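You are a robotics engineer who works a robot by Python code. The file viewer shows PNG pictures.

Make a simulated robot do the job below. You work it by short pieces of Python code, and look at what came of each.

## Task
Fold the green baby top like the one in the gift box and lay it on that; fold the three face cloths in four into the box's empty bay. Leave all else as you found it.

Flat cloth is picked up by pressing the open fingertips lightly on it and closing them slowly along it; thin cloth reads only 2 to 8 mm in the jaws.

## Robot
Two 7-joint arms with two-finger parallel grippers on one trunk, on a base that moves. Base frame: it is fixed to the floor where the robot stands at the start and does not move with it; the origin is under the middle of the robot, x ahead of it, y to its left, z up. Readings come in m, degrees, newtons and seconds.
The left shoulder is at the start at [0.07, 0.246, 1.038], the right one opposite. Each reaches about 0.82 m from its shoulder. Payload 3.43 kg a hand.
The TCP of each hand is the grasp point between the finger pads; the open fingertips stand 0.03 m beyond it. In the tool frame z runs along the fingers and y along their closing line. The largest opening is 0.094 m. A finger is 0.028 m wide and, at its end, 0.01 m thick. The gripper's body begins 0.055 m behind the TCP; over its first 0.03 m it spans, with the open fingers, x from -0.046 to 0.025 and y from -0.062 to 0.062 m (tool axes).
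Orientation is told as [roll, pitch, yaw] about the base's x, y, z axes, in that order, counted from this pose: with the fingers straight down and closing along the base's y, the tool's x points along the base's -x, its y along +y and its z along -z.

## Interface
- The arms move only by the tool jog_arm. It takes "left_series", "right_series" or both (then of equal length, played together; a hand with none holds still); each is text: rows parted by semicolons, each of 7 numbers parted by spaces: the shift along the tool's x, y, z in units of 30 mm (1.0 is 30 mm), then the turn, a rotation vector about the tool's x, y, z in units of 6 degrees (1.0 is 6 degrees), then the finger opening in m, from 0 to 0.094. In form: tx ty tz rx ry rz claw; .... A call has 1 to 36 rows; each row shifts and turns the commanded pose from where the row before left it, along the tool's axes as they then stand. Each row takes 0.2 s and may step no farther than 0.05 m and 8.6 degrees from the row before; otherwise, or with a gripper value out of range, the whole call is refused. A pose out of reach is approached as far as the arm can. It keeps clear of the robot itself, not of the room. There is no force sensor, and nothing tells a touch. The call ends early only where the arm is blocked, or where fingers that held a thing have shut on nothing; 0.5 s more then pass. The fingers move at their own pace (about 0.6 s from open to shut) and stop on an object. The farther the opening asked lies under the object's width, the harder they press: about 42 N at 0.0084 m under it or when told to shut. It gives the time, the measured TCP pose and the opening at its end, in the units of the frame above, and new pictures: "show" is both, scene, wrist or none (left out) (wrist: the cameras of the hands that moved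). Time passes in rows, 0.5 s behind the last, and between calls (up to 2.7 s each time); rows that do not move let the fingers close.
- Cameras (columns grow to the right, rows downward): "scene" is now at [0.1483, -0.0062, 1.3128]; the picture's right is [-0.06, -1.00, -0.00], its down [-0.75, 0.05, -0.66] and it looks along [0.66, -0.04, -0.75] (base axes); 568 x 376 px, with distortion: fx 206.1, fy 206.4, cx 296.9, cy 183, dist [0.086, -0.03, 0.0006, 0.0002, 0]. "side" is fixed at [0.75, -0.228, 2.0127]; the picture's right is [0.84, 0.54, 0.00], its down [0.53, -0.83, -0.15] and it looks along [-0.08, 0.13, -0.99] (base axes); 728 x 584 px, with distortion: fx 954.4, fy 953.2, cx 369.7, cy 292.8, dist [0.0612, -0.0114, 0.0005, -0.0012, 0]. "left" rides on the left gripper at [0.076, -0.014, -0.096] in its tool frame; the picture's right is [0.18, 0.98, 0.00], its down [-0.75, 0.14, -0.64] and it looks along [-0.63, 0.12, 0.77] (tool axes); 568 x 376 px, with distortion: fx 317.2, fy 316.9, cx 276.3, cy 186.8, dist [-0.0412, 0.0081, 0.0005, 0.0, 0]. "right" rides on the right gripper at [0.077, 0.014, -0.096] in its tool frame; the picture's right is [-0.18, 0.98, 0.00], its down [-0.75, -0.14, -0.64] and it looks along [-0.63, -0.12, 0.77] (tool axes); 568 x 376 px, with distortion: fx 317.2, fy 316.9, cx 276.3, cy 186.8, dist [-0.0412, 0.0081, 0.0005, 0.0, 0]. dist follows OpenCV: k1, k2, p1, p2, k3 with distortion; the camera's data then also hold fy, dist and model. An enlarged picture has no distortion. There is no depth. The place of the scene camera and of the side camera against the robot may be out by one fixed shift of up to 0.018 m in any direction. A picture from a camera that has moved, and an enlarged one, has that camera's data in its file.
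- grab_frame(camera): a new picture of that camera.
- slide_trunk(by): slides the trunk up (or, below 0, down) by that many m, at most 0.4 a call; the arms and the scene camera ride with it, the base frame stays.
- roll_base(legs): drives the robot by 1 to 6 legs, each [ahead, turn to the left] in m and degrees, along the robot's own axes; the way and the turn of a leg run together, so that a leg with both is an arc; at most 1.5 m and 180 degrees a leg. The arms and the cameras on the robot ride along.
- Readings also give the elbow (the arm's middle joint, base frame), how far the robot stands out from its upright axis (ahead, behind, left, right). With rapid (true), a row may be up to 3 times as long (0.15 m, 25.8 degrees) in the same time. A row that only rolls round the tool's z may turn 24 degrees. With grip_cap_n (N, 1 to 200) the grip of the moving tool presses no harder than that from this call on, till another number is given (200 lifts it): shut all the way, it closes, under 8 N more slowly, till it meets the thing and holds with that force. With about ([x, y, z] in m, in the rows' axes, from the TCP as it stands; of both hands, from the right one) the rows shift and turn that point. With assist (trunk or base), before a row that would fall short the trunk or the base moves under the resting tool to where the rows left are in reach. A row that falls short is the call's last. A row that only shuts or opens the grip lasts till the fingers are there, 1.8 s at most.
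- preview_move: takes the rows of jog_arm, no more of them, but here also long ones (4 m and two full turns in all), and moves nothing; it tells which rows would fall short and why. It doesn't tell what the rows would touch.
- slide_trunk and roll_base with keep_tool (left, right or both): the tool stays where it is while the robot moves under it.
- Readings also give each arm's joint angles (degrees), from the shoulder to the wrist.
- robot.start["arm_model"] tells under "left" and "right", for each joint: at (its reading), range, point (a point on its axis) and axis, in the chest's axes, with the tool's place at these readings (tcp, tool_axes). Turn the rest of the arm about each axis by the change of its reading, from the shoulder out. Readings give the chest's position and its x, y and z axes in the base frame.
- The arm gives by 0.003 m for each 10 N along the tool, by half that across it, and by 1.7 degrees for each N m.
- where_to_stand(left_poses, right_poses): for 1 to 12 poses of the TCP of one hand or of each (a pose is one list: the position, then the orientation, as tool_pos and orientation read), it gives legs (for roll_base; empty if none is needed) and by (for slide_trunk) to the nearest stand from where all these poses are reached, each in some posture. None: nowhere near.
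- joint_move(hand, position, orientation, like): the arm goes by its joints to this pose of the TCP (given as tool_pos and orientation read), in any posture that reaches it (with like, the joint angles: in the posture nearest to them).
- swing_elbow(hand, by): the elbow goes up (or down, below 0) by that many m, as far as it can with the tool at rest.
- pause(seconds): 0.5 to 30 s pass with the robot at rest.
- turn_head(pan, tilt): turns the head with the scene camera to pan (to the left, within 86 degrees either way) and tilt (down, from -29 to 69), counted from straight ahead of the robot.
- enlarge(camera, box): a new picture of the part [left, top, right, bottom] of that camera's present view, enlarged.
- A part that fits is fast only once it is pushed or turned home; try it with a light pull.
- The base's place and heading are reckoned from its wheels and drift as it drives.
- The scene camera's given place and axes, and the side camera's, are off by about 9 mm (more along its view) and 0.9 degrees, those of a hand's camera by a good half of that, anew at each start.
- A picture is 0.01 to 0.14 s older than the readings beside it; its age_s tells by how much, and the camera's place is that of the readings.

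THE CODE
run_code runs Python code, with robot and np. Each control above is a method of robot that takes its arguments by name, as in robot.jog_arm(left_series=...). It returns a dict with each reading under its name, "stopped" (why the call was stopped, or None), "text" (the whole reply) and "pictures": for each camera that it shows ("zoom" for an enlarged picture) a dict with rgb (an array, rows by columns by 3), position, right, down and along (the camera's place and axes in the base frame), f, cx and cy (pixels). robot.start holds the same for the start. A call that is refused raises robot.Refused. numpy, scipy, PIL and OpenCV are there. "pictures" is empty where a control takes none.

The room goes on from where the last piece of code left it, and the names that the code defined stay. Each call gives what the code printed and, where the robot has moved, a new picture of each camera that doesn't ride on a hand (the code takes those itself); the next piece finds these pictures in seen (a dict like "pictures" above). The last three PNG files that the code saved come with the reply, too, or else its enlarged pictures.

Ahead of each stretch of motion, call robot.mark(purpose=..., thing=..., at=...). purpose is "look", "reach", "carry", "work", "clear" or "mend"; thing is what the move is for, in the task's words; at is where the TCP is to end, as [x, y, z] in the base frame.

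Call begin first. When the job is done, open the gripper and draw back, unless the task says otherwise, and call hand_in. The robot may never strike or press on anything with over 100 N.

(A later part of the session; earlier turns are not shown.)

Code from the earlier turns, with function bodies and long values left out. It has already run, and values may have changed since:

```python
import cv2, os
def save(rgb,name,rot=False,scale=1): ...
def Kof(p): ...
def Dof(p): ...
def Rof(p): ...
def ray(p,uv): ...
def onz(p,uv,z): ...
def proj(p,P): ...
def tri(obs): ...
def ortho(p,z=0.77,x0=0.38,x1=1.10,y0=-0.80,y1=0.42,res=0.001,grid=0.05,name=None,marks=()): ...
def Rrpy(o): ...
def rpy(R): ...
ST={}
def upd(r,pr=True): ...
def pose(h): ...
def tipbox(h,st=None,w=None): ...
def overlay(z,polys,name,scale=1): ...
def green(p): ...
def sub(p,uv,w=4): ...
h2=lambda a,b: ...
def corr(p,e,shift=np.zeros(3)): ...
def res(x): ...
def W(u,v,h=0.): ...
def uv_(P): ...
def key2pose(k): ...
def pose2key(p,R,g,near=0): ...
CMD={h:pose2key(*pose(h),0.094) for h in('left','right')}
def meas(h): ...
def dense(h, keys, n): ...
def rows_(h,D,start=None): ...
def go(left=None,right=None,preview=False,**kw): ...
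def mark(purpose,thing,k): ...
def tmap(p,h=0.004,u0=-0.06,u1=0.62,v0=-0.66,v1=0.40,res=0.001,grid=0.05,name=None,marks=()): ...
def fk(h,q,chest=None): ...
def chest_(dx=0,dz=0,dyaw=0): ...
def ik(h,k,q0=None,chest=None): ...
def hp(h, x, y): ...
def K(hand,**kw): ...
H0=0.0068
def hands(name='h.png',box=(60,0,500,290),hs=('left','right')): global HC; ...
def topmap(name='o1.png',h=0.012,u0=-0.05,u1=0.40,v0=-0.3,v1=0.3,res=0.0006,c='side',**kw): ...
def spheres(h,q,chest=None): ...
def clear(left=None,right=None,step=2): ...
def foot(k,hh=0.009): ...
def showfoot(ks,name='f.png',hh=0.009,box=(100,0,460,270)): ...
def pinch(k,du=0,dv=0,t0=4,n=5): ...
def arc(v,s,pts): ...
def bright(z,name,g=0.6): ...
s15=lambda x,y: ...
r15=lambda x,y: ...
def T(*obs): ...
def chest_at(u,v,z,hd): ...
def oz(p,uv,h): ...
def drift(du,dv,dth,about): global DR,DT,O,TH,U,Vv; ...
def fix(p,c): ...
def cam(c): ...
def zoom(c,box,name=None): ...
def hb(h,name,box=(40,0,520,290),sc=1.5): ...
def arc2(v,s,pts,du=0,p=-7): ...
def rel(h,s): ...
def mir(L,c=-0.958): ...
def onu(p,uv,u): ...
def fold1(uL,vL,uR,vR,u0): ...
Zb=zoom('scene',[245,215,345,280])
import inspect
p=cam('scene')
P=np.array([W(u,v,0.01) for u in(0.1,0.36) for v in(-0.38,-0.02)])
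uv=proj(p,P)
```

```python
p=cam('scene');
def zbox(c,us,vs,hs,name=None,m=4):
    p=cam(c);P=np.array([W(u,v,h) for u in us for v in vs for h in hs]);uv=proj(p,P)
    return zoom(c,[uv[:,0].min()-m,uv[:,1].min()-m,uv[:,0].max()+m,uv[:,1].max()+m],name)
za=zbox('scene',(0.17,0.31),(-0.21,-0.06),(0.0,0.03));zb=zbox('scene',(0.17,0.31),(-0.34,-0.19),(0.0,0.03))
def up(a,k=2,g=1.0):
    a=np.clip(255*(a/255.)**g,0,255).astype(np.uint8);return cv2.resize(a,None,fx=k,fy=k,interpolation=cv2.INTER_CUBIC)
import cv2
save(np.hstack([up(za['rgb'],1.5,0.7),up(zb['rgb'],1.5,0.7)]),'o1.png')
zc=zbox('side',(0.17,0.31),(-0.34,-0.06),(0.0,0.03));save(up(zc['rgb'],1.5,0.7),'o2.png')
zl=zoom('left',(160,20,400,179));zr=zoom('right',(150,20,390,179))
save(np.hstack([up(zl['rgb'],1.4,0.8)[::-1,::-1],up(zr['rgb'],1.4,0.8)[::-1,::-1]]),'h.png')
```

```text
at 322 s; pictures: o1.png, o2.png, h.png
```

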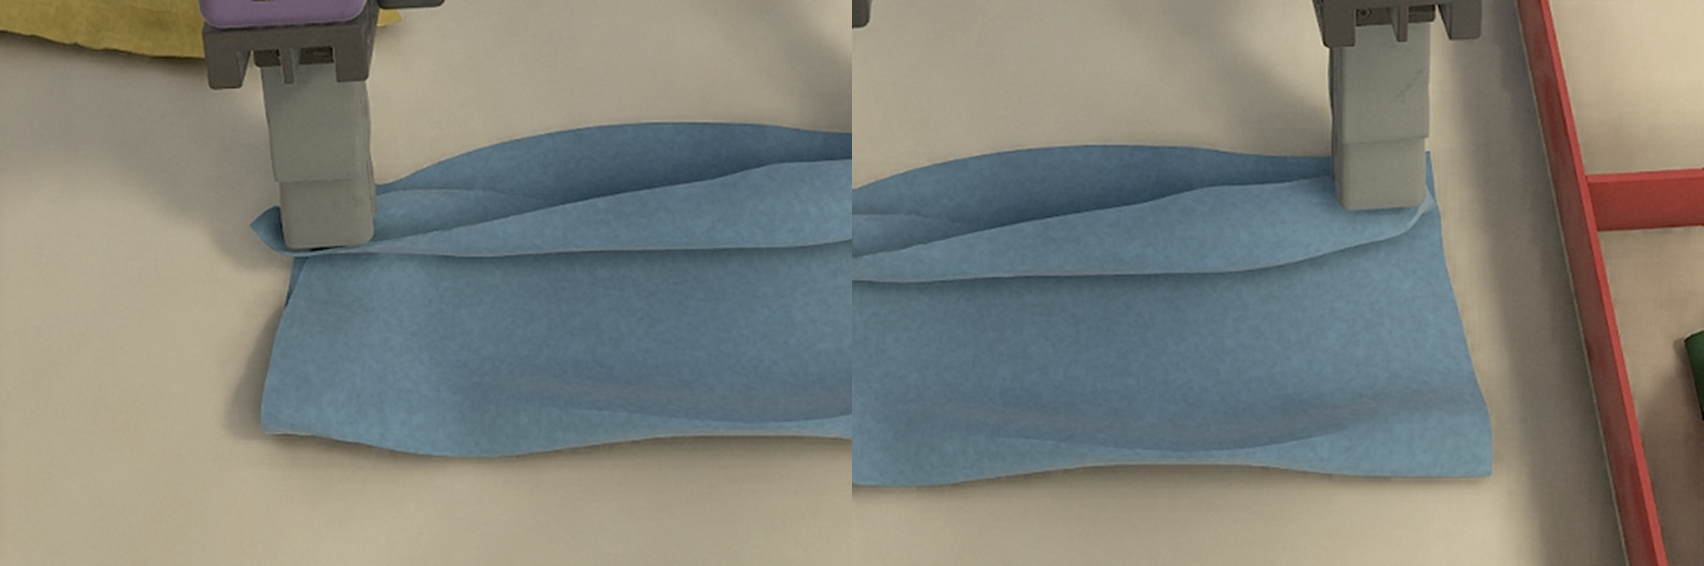

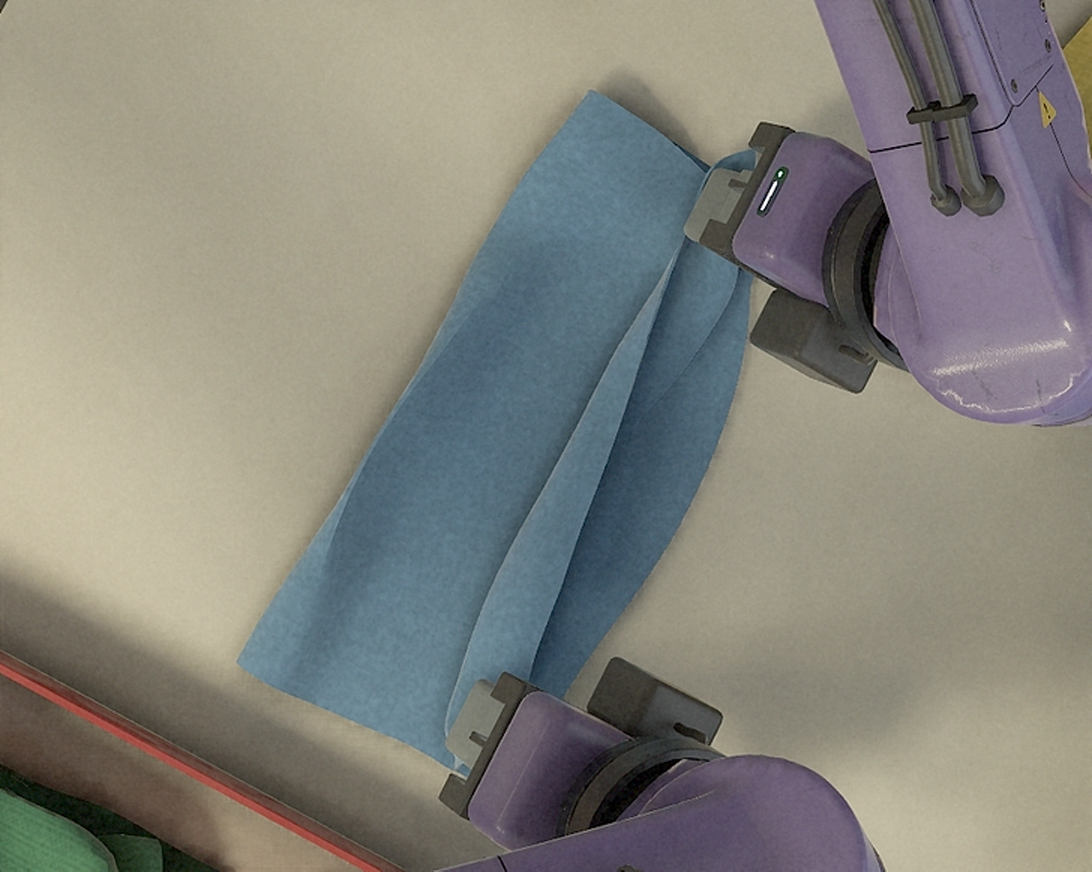

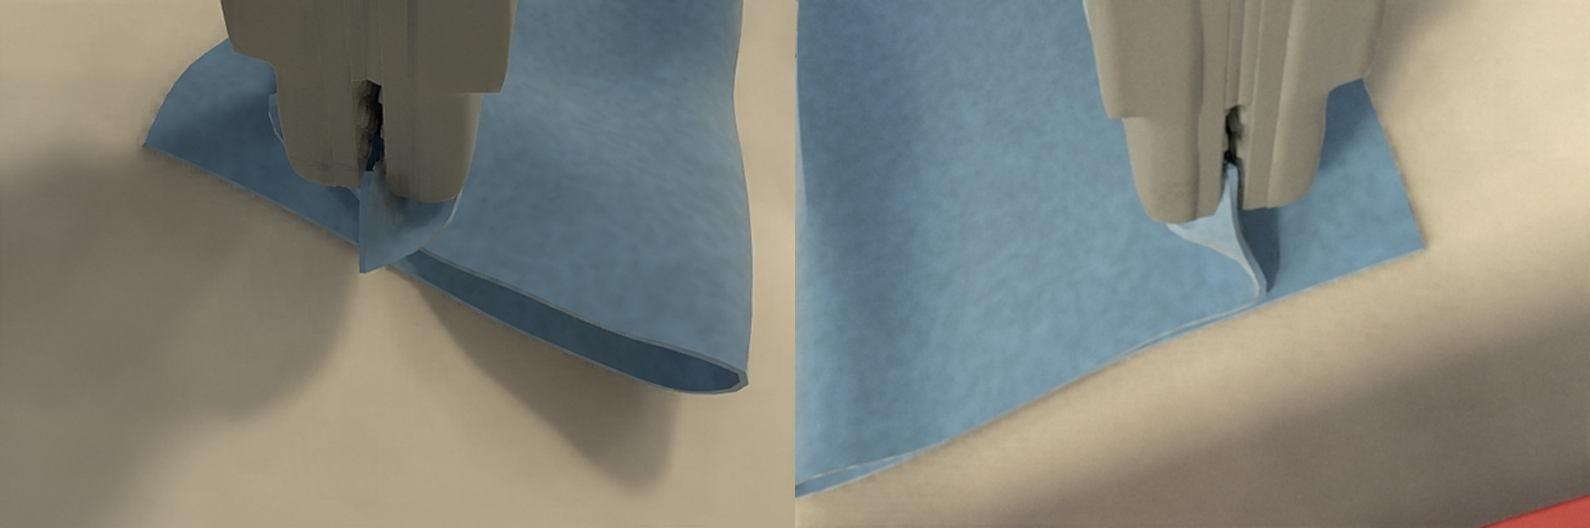

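```python
print({k:v for k,v in ST.items() if 'stand' in k or 'chest' in k or 'robot' in k})
def pair(cu,cv,phi,a,hl,hr,rl=0,rr=0,pl=0,pr=0,g=0,off=0):
    # phi=0: left hand at +v; phi=90: left hand far. off: left hand shifted toward the cloth's body side
    f=np.radians(phi);e=np.array([np.sin(f),np.cos(f)]);n=np.array([np.cos(f),-np.sin(f)]);c=np.array([cu,cv])
    l=c+a*e+off/2*n;r=c-a*e-off/2*n
    return [*l,hl,rl,pl,-90-phi,g],[*r,hr,rr,pr,90-phi,g]
def pk(lst): return dict(left=[(t,p[0]) for t,p in lst],right=[(t,p[1]) for t,p in lst])
S=pk([(5,pair(0.235,-0.20,0,0.104,0.105,0.115,-14,14)),(9,pair(0.225,-0.195,12,0.1035,0.18,0.20,-3,3)),(12,pair(0.22,-0.185,30,0.1035,0.225,0.25)),(15,pair(0.215,-0.175,51,0.1035,0.245,0.27)),(18,pair(0.21,-0.165,72,0.1035,0.245,0.27)),(22,pair(0.21,-0.155,90,0.1035,0.245,0.27))])
r=go(**S,preview=True);clear(**S)
D={h:dense(h,S[h],22) for h in S};print(np.round(np.linalg.norm(D['left'][:,:3]-D['right'][:,:3],axis=1),4))
```

```text
{'robot x, y, heading': [0.2435, -0.2496, 6.0], 'stands out': [0.66, 0.27, 0.35, 0.35], 'chest position': [0.2465, -0.2475, 1.2163], 'chest axes': [[0.995, 0.1003, -0.0001], [-0.1003, 0.995, 0.0001], [0.0001, -0.0001, 1.0]]}
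left max step [0.022 7.325]
right max step [0.026 7.325]
every row is in reach
clearance [0.076, 0.075, 0.074, 0.074, 0.074, 0.076, 0.076, 0.075, 0.076, 0.074, 0.071]
[0.2101 0.2098 0.2094 0.2088 0.2082 0.2079 0.2078 0.2079 0.208  0.2075
 0.2074 0.2085 0.2089 0.2087 0.2085 0.2083 0.2088 0.2085 0.2071 0.2069
 0.2079 0.2085]
at 322 s; pictures: scene, side
```

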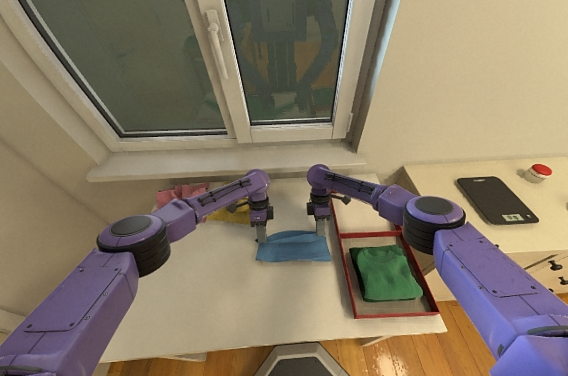

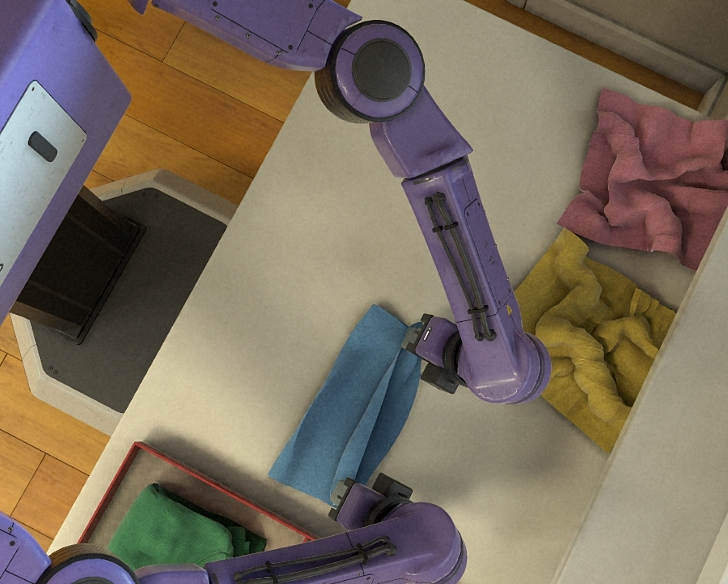

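```python
def chain(h,keys,chest=None,q=None):
    out=[]
    for k in keys:
        q,e=ik(h,np.array(k,float),q,chest);out.append((np.round(q).astype(int).tolist(),round(e,1)))
    for o in out: print(h,o)
    return q
L=[pair(0.21,-0.155,90,0.1035,0.245,0.27),pair(0.21,-0.30,90,0.1035,0.085,0.11),pair(0.21,-0.195,90,0.1035,0.02,0.02,10,-20)]
for i,h in enumerate(('left','right')): chain(h,[k[1] for k in S[h]]+[l[i] for l in L[1:]])
```

```text
left ([78, 31, 84, 88, -56, -103, -1], np.float64(0.0))
left ([85, 36, 87, 100, -59, -106, -4], np.float64(0.0))
left ([87, 35, 92, 98, -56, -111, -21], np.float64(0.0))
left ([87, 30, 96, 90, -54, -116, -42], np.float64(0.0))
left ([84, 24, 100, 84, -56, -119, -62], np.float64(0.0))
left ([82, 19, 103, 80, -57, -122, -79], np.float64(0.0))
left ([72, -14, 93, 40, -77, -97, -96], np.float64(0.0))
left ([63, 13, 95, 64, -83, -82, -106], np.float64(0.0))
right ([81, 31, 82, 89, -54, -102, -1], np.float64(0.0))
right ([92, 39, 82, 110, -56, -101, 24], np.float64(0.0))
right ([103, 37, 80, 118, -50, -101, 51], np.float64(0.0))
right ([111, 31, 78, 120, -46, -96, 76], np.float64(0.0))
right ([116, 21, 75, 118, -44, -89, 100], np.float64(0.0))
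right ([119, 12, 74, 112, -41, -85, 117], np.float64(0.0))
right ([104, 35, 54, 128, -78, -72, 111], np.float64(0.0))
right ([89, -7, 53, 92, -64, -86, 123], np.float64(0.0))
at 322 s; pictures: none, as the robot has not moved
```

```python
mark('mend','blue face cloth',S['left'][-1][1])
r=go(**S)
hands('h.png',box=(0,0,568,376))
zbox('scene',(0.05,0.36),(-0.3,-0.05),(0.0,0.3),'o2.png');
```

```text
t 326.7 stopped None
  left at [   0.3138   -0.1545    0.2437    0.2      -0.2    -180.25      0.0021] err [ 0.0003  0.0005 -0.0013  0.2    -0.2    -0.25  ] q [83.5, 19.7, 100.8, 79.8, -56.4, -120.1, -80.0] el [0.564, 0.103, 1.19]
  right at [ 0.1069 -0.1541  0.2698 -0.1    -0.2     0.05    0.0017] err [ 0.0004  0.0009 -0.0002 -0.1    -0.2     0.05  ] q [118.8, 11.5, 74.1, 112.2, -41.8, -85.3, 117.4] el [0.6, -0.489, 1.349]
at 327 s; pictures: scene, side, h.png, o2.png
```

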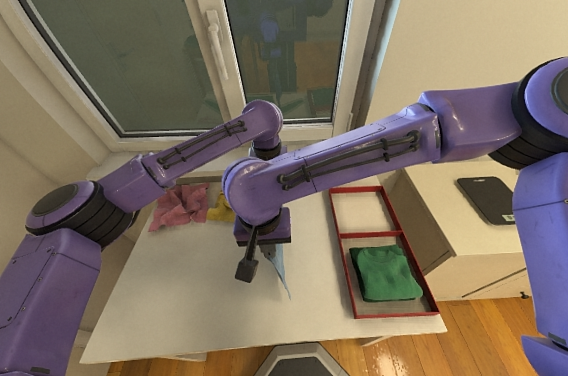

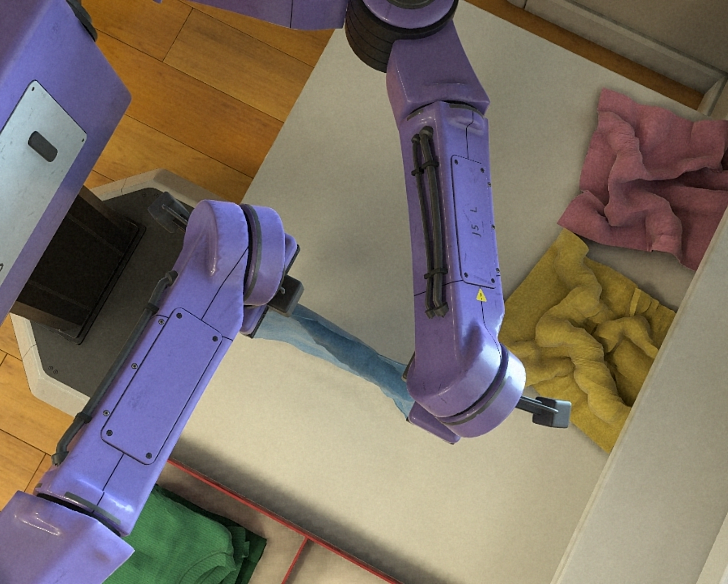

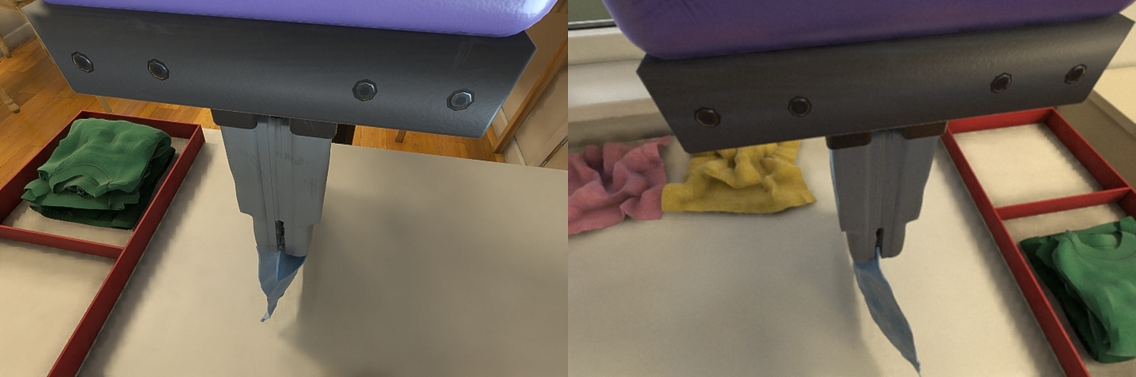

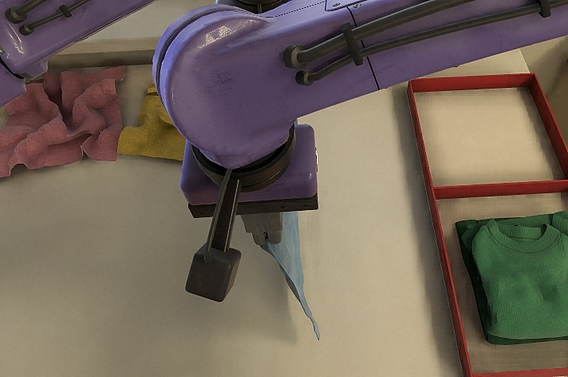

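```python
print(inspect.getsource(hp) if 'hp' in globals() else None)
zs=zbox('scene',(0.05,0.36),(-0.3,-0.05),(0.0,0.3))
zr=zoom('right',(130,0,370,159));zl=zoom('left',(180,0,420,159))
save(np.hstack([zl['rgb'],zr['rgb']]),'h.png')
zd=zbox('side',(0.05,0.36),(-0.25,-0.1),(0.0,0.25),'o1.png')
```

```text
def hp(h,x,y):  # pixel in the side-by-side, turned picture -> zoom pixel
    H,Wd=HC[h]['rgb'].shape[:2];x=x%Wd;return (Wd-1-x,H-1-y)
at 328 s; pictures: h.png, o1.png
```

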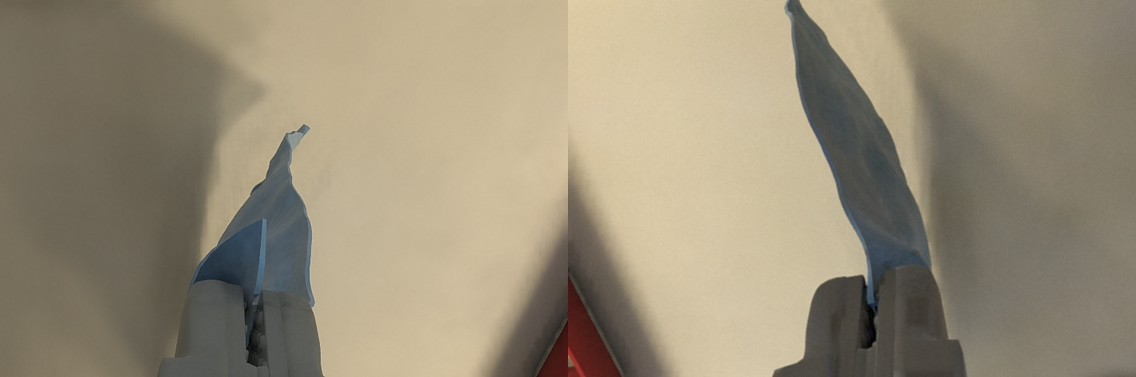

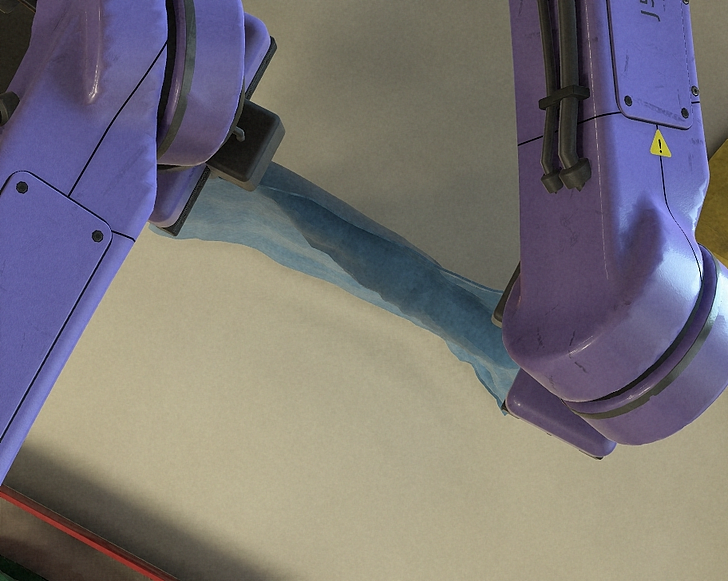

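```python
print(T((zs,(318,339)),(zr,(789-568,3))))
print(T((zl,(307,126)),(zd,(503,413))))
for hh in(0,0.02,0.04,0.06):print(hh,oz(zs,(318,339),hh),oz(zr,(221,3),hh),oz(zl,(307,126),hh),oz(zd,(503,413),hh),oz(zd,(152,232),hh))
```

```text
(array([ 0.0754, -0.1944,  0.0219]), [0.0071, 0.0071])
(array([ 0.2992, -0.1926,  0.0357]), [0.0016, 0.0016])
0 [ 0.0737 -0.191 ] [ 0.0849 -0.2012] [ 0.2884 -0.1971] [ 0.3012 -0.1932] [ 0.06   -0.1932]
0.02 [ 0.0692 -0.1914] [ 0.0821 -0.1979] [ 0.294  -0.1938] [ 0.3006 -0.1936] [ 0.0632 -0.1936]
0.04 [ 0.0646 -0.1918] [ 0.0794 -0.1945] [ 0.2995 -0.1905] [ 0.2999 -0.1941] [ 0.0664 -0.1941]
0.06 [ 0.06   -0.1922] [ 0.0766 -0.1912] [ 0.3051 -0.1872] [ 0.2992 -0.1945] [ 0.0697 -0.1945]
at 328 s; pictures: none, as the robot has not moved
```

```python
S=pk([(5,pair(0.205,-0.105,90,0.1038,0.217,0.235)),(10,pair(0.205,-0.17,90,0.1038,0.206,0.223)),(15,pair(0.203,-0.24,90,0.1038,0.15,0.166,0,0,0,0,0,0.003)),(20,pair(0.20,-0.292,90,0.1038,0.08,0.094,-8,0,0,0,0,0.004))])
r=go(**S,preview=True);clear(**S)
if 'every row' in r['text']:
    mark('work','blue face cloth',S['left'][-1][1]);r=go(**S)
    hands('h.png',box=(0,0,568,376));topmap('o1.png',0.004,0.0,0.40,-0.42,0.02,0.0005)
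```

```text
left max step [0.023 2.282]
right max step [0.022 0.   ]
every row is in reach
clearance [0.069, 0.067, 0.067, 0.071, 0.073, 0.074, 0.074, 0.07, 0.056, 0.036]
t 332.8 stopped None
  left at [   0.3032   -0.2937    0.0798   -7.8       0.1    -179.95      0.0021] err [-0.0006  0.0003 -0.0002  0.2     0.1     0.05  ] q [70.8, -19.0, 92.2, 33.6, -79.4, -103.8, -92.9] el [0.552, -0.092, 1.131]
  right at [ 0.0957 -0.2902  0.0938 -0.2    -0.2     0.05    0.0017] err [-0.0005 -0.0002 -0.0002 -0.2    -0.2     0.05  ] q [103.5, 30.4, 51.6, 127.4, -81.6, -68.5, 114.6] el [0.611, -0.585, 1.26]
at 333 s; pictures: scene, side, h.png, o1.png
```

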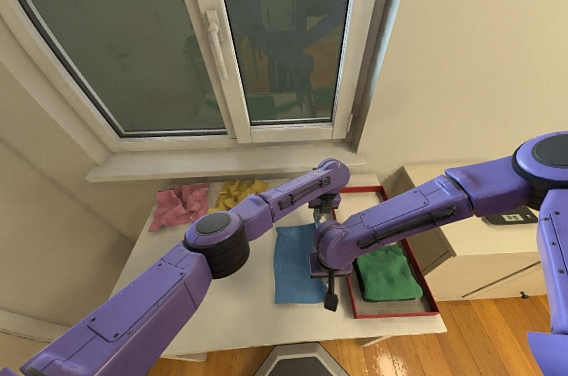

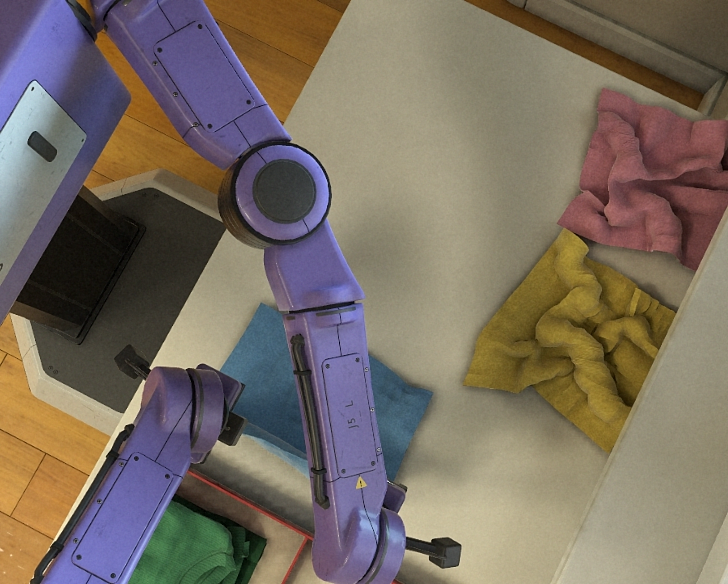

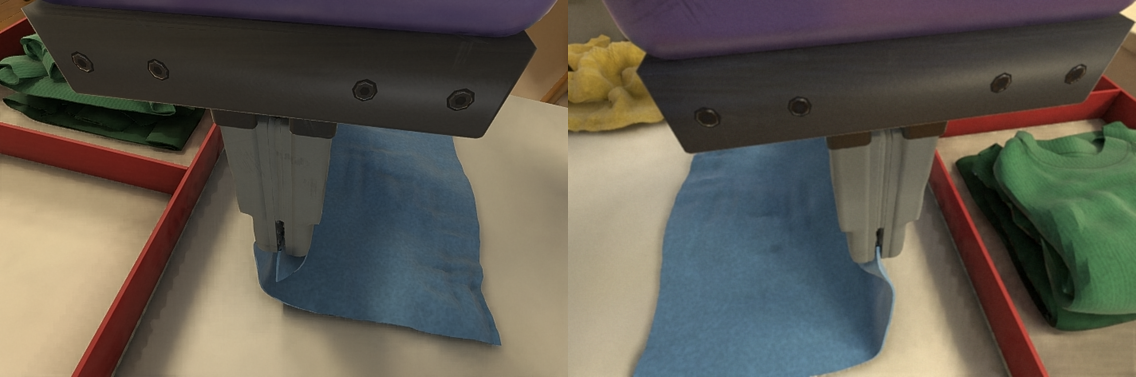

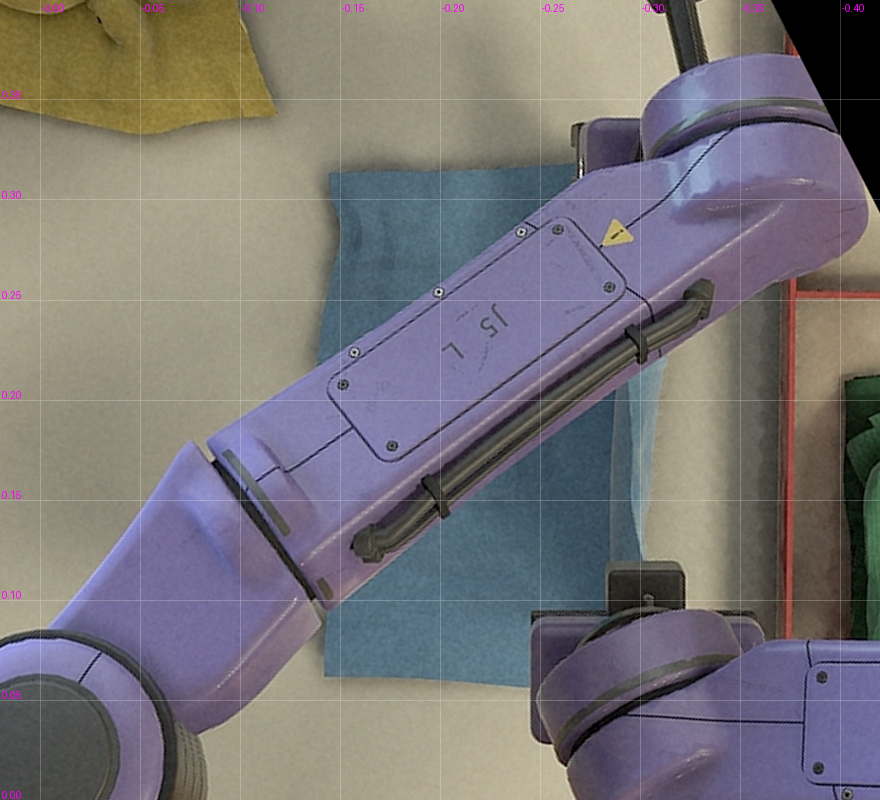

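```python
S=pk([(4,pair(0.197,-0.253,90,0.1038,0.078,0.09,-4,-4,0,0,0,0.006)),(8,pair(0.194,-0.21,90,0.1038,0.058,0.066,2,-12,0,0,0,0.011)),(13,pair(0.192,-0.176,90,0.1038,0.02,0.02,6,-22,0,0,0,0.015))])
r=go(**S,preview=True);clear(**S)
if 'every row' in r['text']:
    mark('work','blue face cloth',S['left'][-1][1]);r=go(**S)
    hands('h.png',box=(100,0,460,238));topmap('o1.png',0.004,0.0,0.40,-0.42,0.02,0.0005);zbox('scene',(0.03,0.35),(-0.32,-0.1),(0.0,0.03),'o2.png')
```

```text
left max step [0.013 1.658]
right max step [0.016 2.544]
every row is in reach
clearance [0.045, 0.051, 0.05, 0.045, 0.037, 0.033, 0.032]
t 335.9 stopped None
  left at [   0.2954   -0.1835    0.0196    5.9      -0.1    -180.05      0.0021] err [-0.0004 -0.     -0.0004 -0.1    -0.1    -0.05  ] q [61.7, 15.0, 94.9, 69.4, -85.8, -87.2, -99.4] el [0.54, 0.076, 1.084]
  right at [  0.0874  -0.1682   0.0193 -22.2      0.      -0.15     0.0017] err [-0.0008  0.0003 -0.0007 -0.2     0.     -0.15  ] q [89.4, -15.2, 51.1, 86.7, -58.2, -87.0, 124.6] el [0.603, -0.36, 1.197]
at 336 s; pictures: scene, side, h.png, o1.png, o2.png
```

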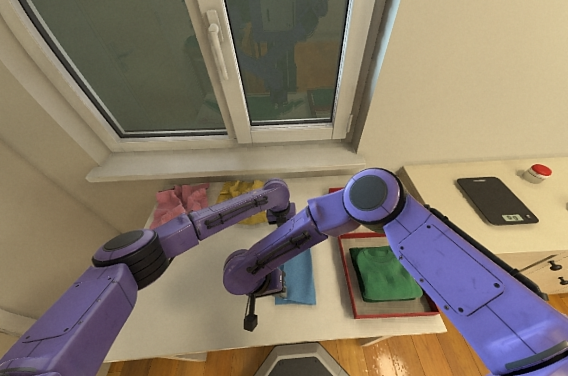

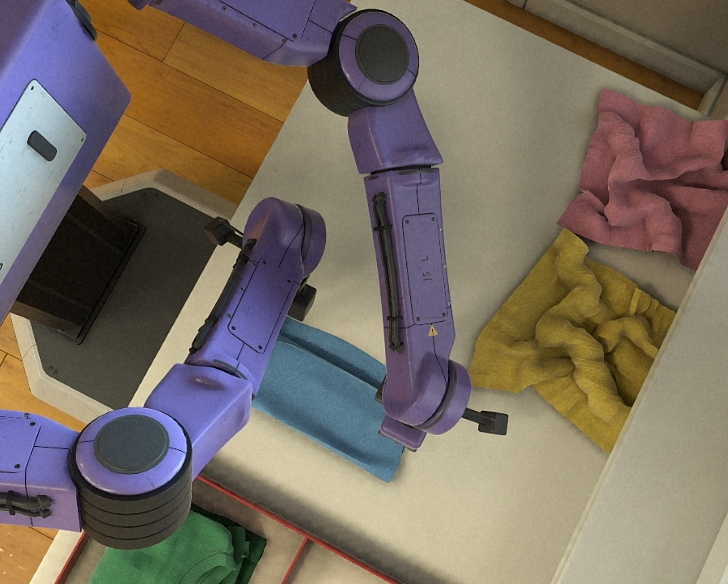

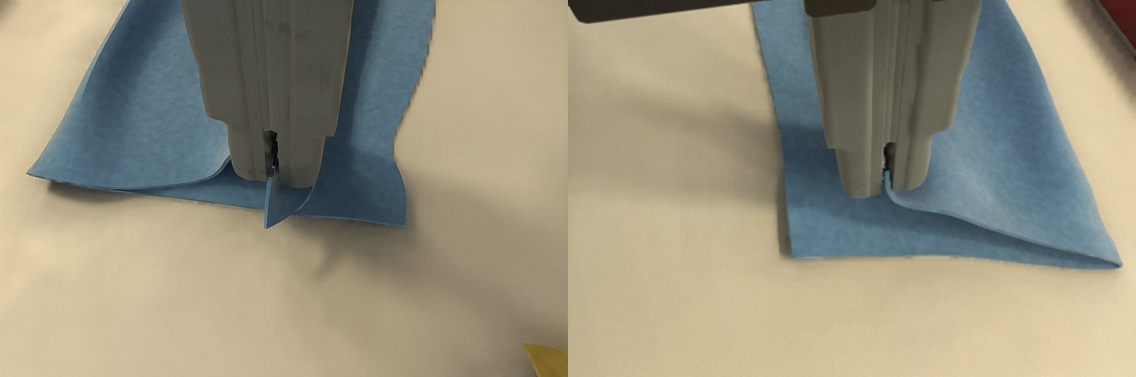

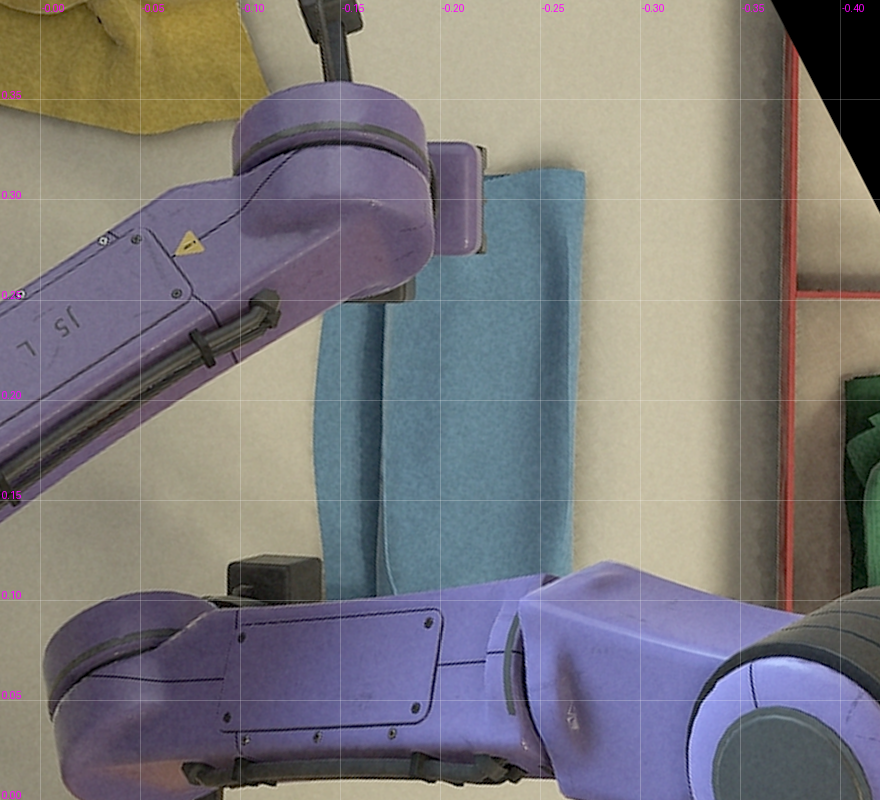

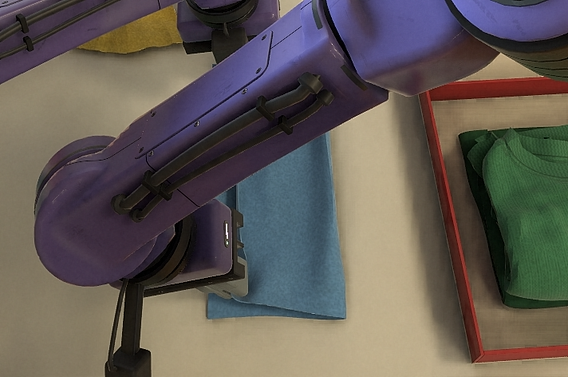

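```python
print(oz(HC['right'],hp('right',1120,265),0.005),oz(HC['right'],hp('right',792,257),0.003),oz(HC['left'],hp('left',27,174),0.008),oz(HC['left'],hp('left',405,227),0.003))
def pair2(*a,**k): return pair(*a,**k)
S=pk([(3,(K('left',dv=0.003,g=0.016),K('right',dv=0.002,g=0.016))),(7,(K('left',dv=0.028,h=0.034,g=0.016),K('right',dv=0.024,h=0.032,r=-20,g=0.016))),
(10,pair(0.19,-0.15,82,0.102,0.07,0.07,3,-12,g=0.018)),(14,pair(0.188,-0.17,54,0.085,0.08,0.08,0,-2,-3,-3,g=0.024)),(18,pair(0.187,-0.195,24,0.062,0.07,0.07,0,0,-6,-6,g=0.03)),(23,pair(0.187,-0.205,0,0.049,0.045,0.045,0,0,-7,-7,g=0.03))])
r=go(**S,preview=True);clear(**S)
```

```text
[ 0.0543 -0.2626] [ 0.0628 -0.1443] [ 0.3089 -0.2691] [ 0.3084 -0.1454]
left max step [0.017 8.066]
right max step [0.02  8.521]
every row is in reach
clearance [0.032, 0.032, 0.032, 0.042, 0.067, 0.06, 0.048, 0.03, 0.013, 0.0, -0.007, -0.009]
at 336 s; pictures: scene, side
```

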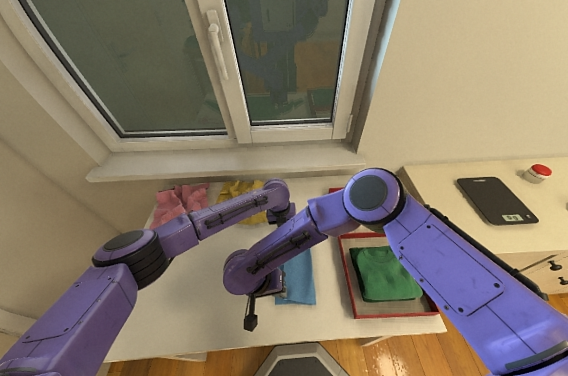

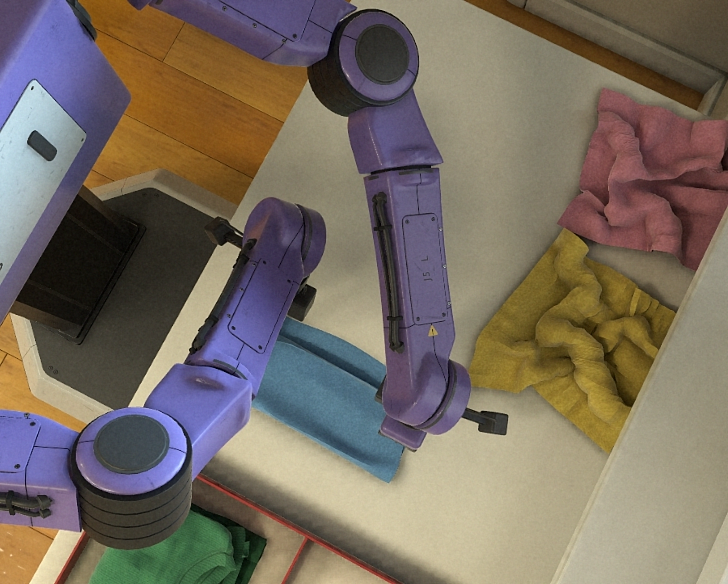

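```python
S=pk([(3,(K('left',dv=0.003,g=0.016),K('right',dv=0.002,g=0.016))),(7,(K('left',dv=0.028,h=0.034,g=0.016),K('right',dv=0.024,h=0.032,r=-20,g=0.016))),
(10,pair(0.19,-0.15,82,0.102,0.07,0.07,3,-12,g=0.018)),(14,pair(0.188,-0.17,55,0.085,0.08,0.08,0,-2,-3,-3,g=0.024)),(18,pair(0.187,-0.195,26,0.064,0.07,0.07,0,0,-7,-7,g=0.03)),(24,pair(0.185,-0.205,0,0.051,0.05,0.05,0,0,-9,-9,g=0.03))])
mark('reach','blue face cloth',S['left'][-1][1]);r=go(**S)
hands('h.png',box=(0,0,568,376));topmap('o1.png',0.004,0.0,0.40,-0.42,0.02,0.0005);zbox('scene',(0.03,0.35),(-0.32,-0.1),(0.0,0.03),'o2.png');
```

```text
t 341.2 stopped None
  left at [  0.1852  -0.1534   0.0498  -0.1     -9.     -90.35     0.0283] err [ 0.0002  0.0006 -0.0002 -0.1     0.     -0.35  ] q [63.5, 34.6, 88.4, 105.2, -88.2, -84.9, 6.8] el [0.504, 0.167, 1.102]
  right at [ 0.184  -0.2552  0.049   0.1    -8.7    89.95    0.0283] err [-0.001   0.0008 -0.001   0.1     0.3    -0.05  ] q [84.6, 31.9, 65.0, 106.0, -82.8, -66.1, 4.9] el [0.61, -0.589, 1.18]
at 341 s; pictures: scene, side, h.png, o1.png, o2.png
```

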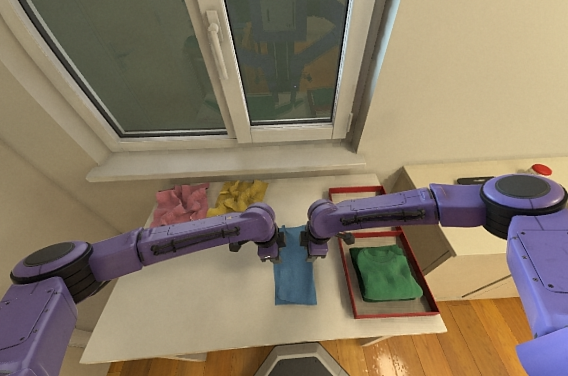

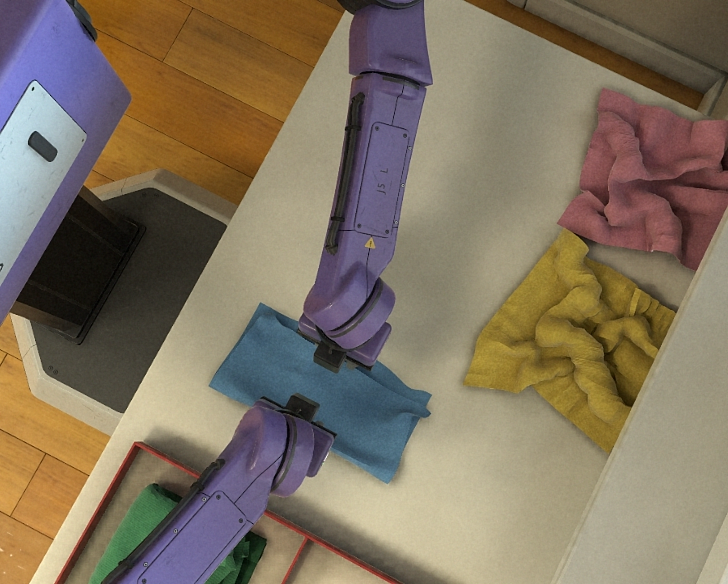

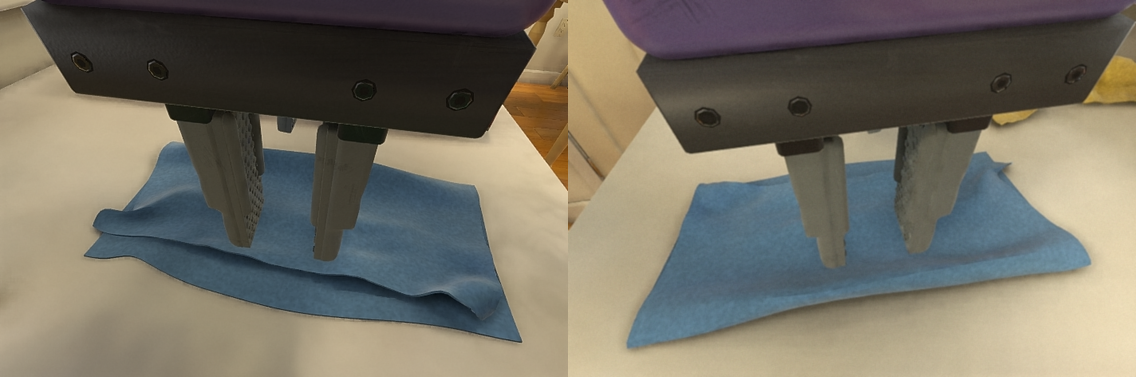

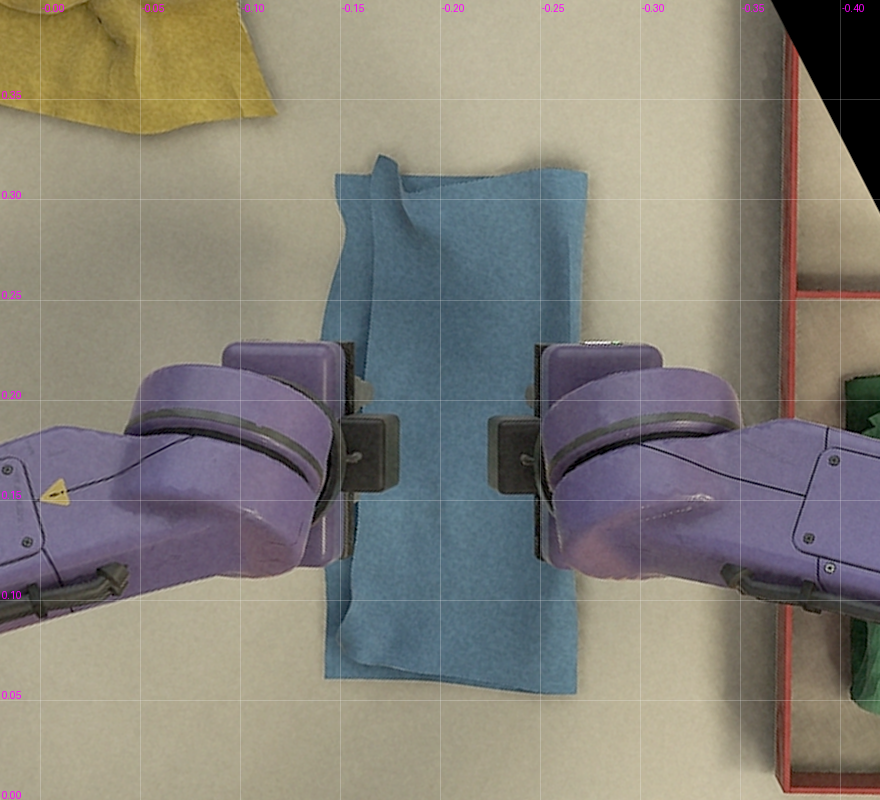

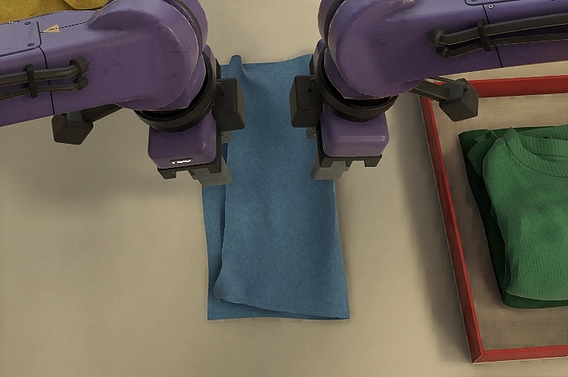

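```python
za=zoom('left',(30,20,290,192));zb=zoom('left',(260,50,520,222))
save(np.hstack([up(zb['rgb'],1.3,0.8)[::-1,::-1],up(za['rgb'],1.3,0.8)[::-1,::-1]]),'o1.png')
kL=[0.186,-0.166,0.006,0,-9,-90,0.032];kR=[0.185,-0.251,0.006,0,-9,90,0.032]
showfoot({'left':kL,'right':kR},hh=0.005)
print('H0',H0)
```

```text
H0 0.0068
at 341 s; pictures: o1.png, f.png
```

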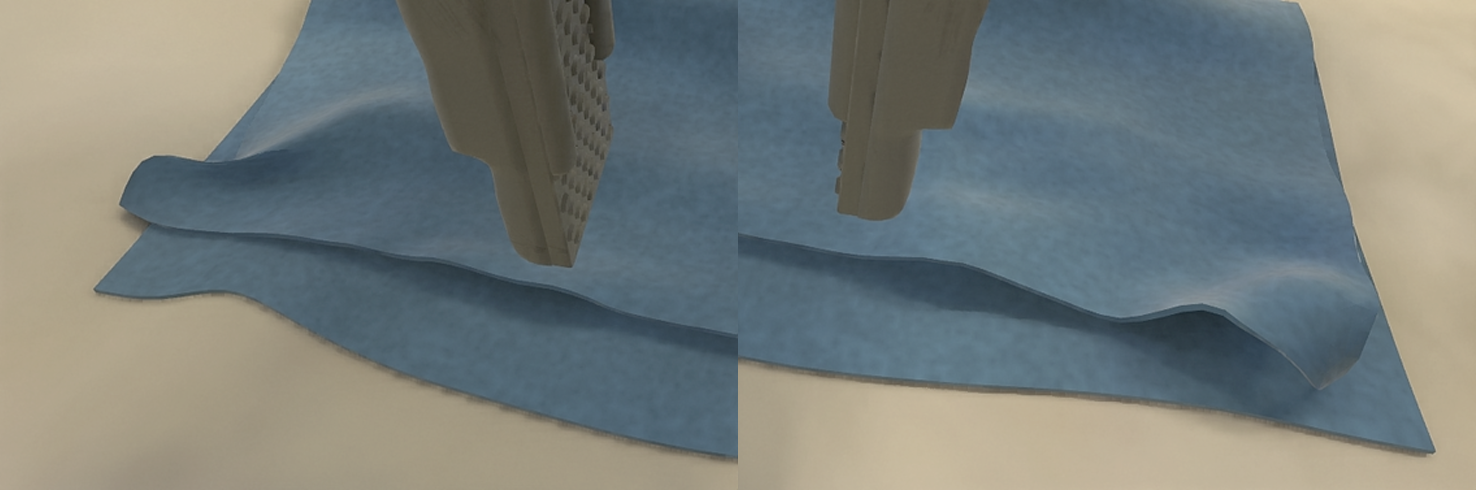

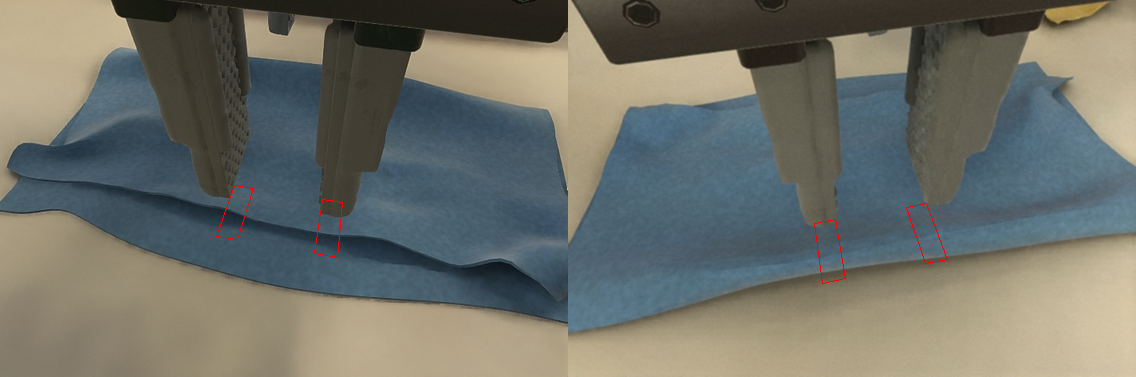

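```python
kL=np.array([0.186,-0.164,0.0062,0,-9,-90,0.032]);kR=np.array([0.1835,-0.251,0.0062,0,-9,90,0.032])
def pp(k,t0=5):
    a=k.copy();a[2]+=0.012
    return [(t0-2,a)]+pinch(k,0,0,t0+1,6)
S=dict(left=pp(kL),right=pp(kR))
r=go(**S,preview=True);clear(**S)
if 'every row' in r['text']:
    mark('reach','blue face cloth',kL);r=go(**S)
    hands('h.png',box=(130,0,430,200))
```

```text
left max step [0.014 0.   ]
right max step [0.013 0.   ]
every row is in reach
clearance [-0.008, -0.011, -0.011, -0.011, -0.011, -0.011, -0.011, -0.011]
t 345.8 stopped None
  left at [  0.1855  -0.164    0.0078  -0.2     -9.3    -90.25     0.    ] err [-0.0005  0.      0.0016 -0.2    -0.3    -0.25  ] q [59.7, 30.9, 86.9, 98.7, -93.2, -80.0, 3.8] el [0.505, 0.15, 1.083]
  right at [ 0.183  -0.2501  0.0087 -0.1    -8.9    89.85    0.0038] err [-0.0005  0.0009  0.0025 -0.1     0.1    -0.15  ] q [79.6, 29.0, 63.9, 100.9, -87.6, -62.2, 3.8] el [0.611, -0.576, 1.156]
at 346 s; pictures: scene, side, h.png
```

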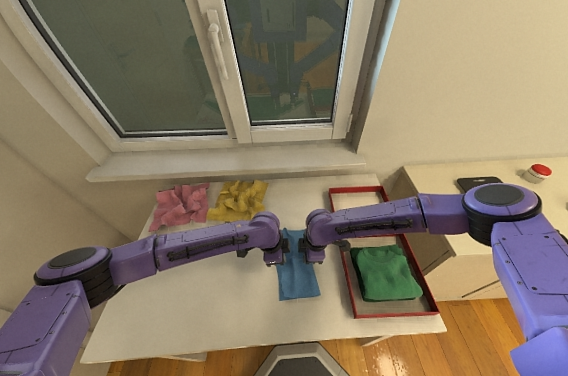

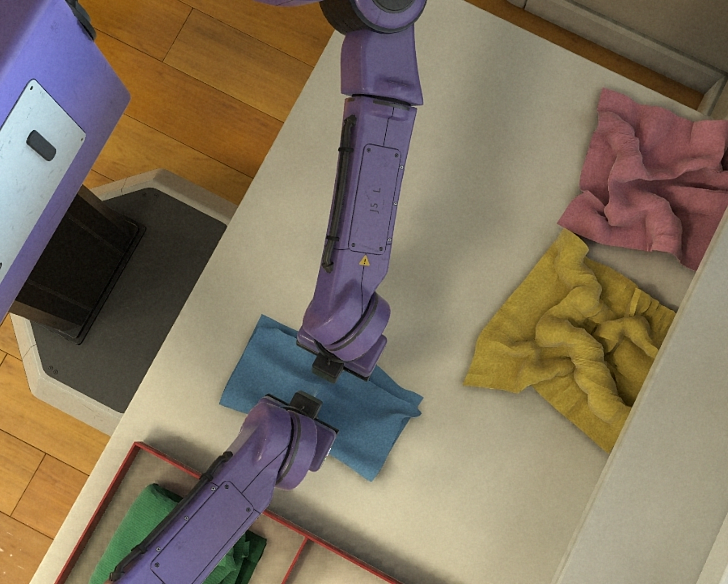

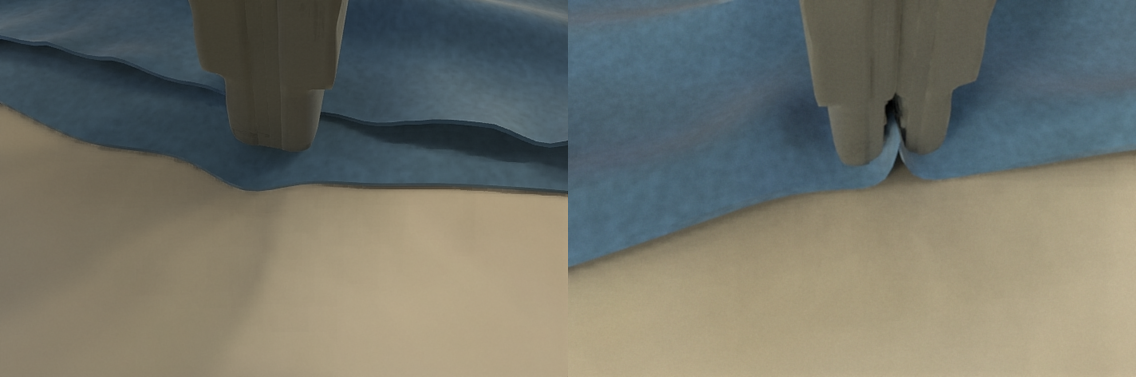

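```python
topmap('o1.png',0.004,0.04,0.34,-0.32,-0.09,0.0004);zbox('scene',(0.06,0.31),(-0.28,-0.12),(0.0,0.03),'o2.png');hands('h.png',box=(0,0,568,376),hs=('left',))
```

```text
at 346 s; pictures: o1.png, o2.png, h.png
```

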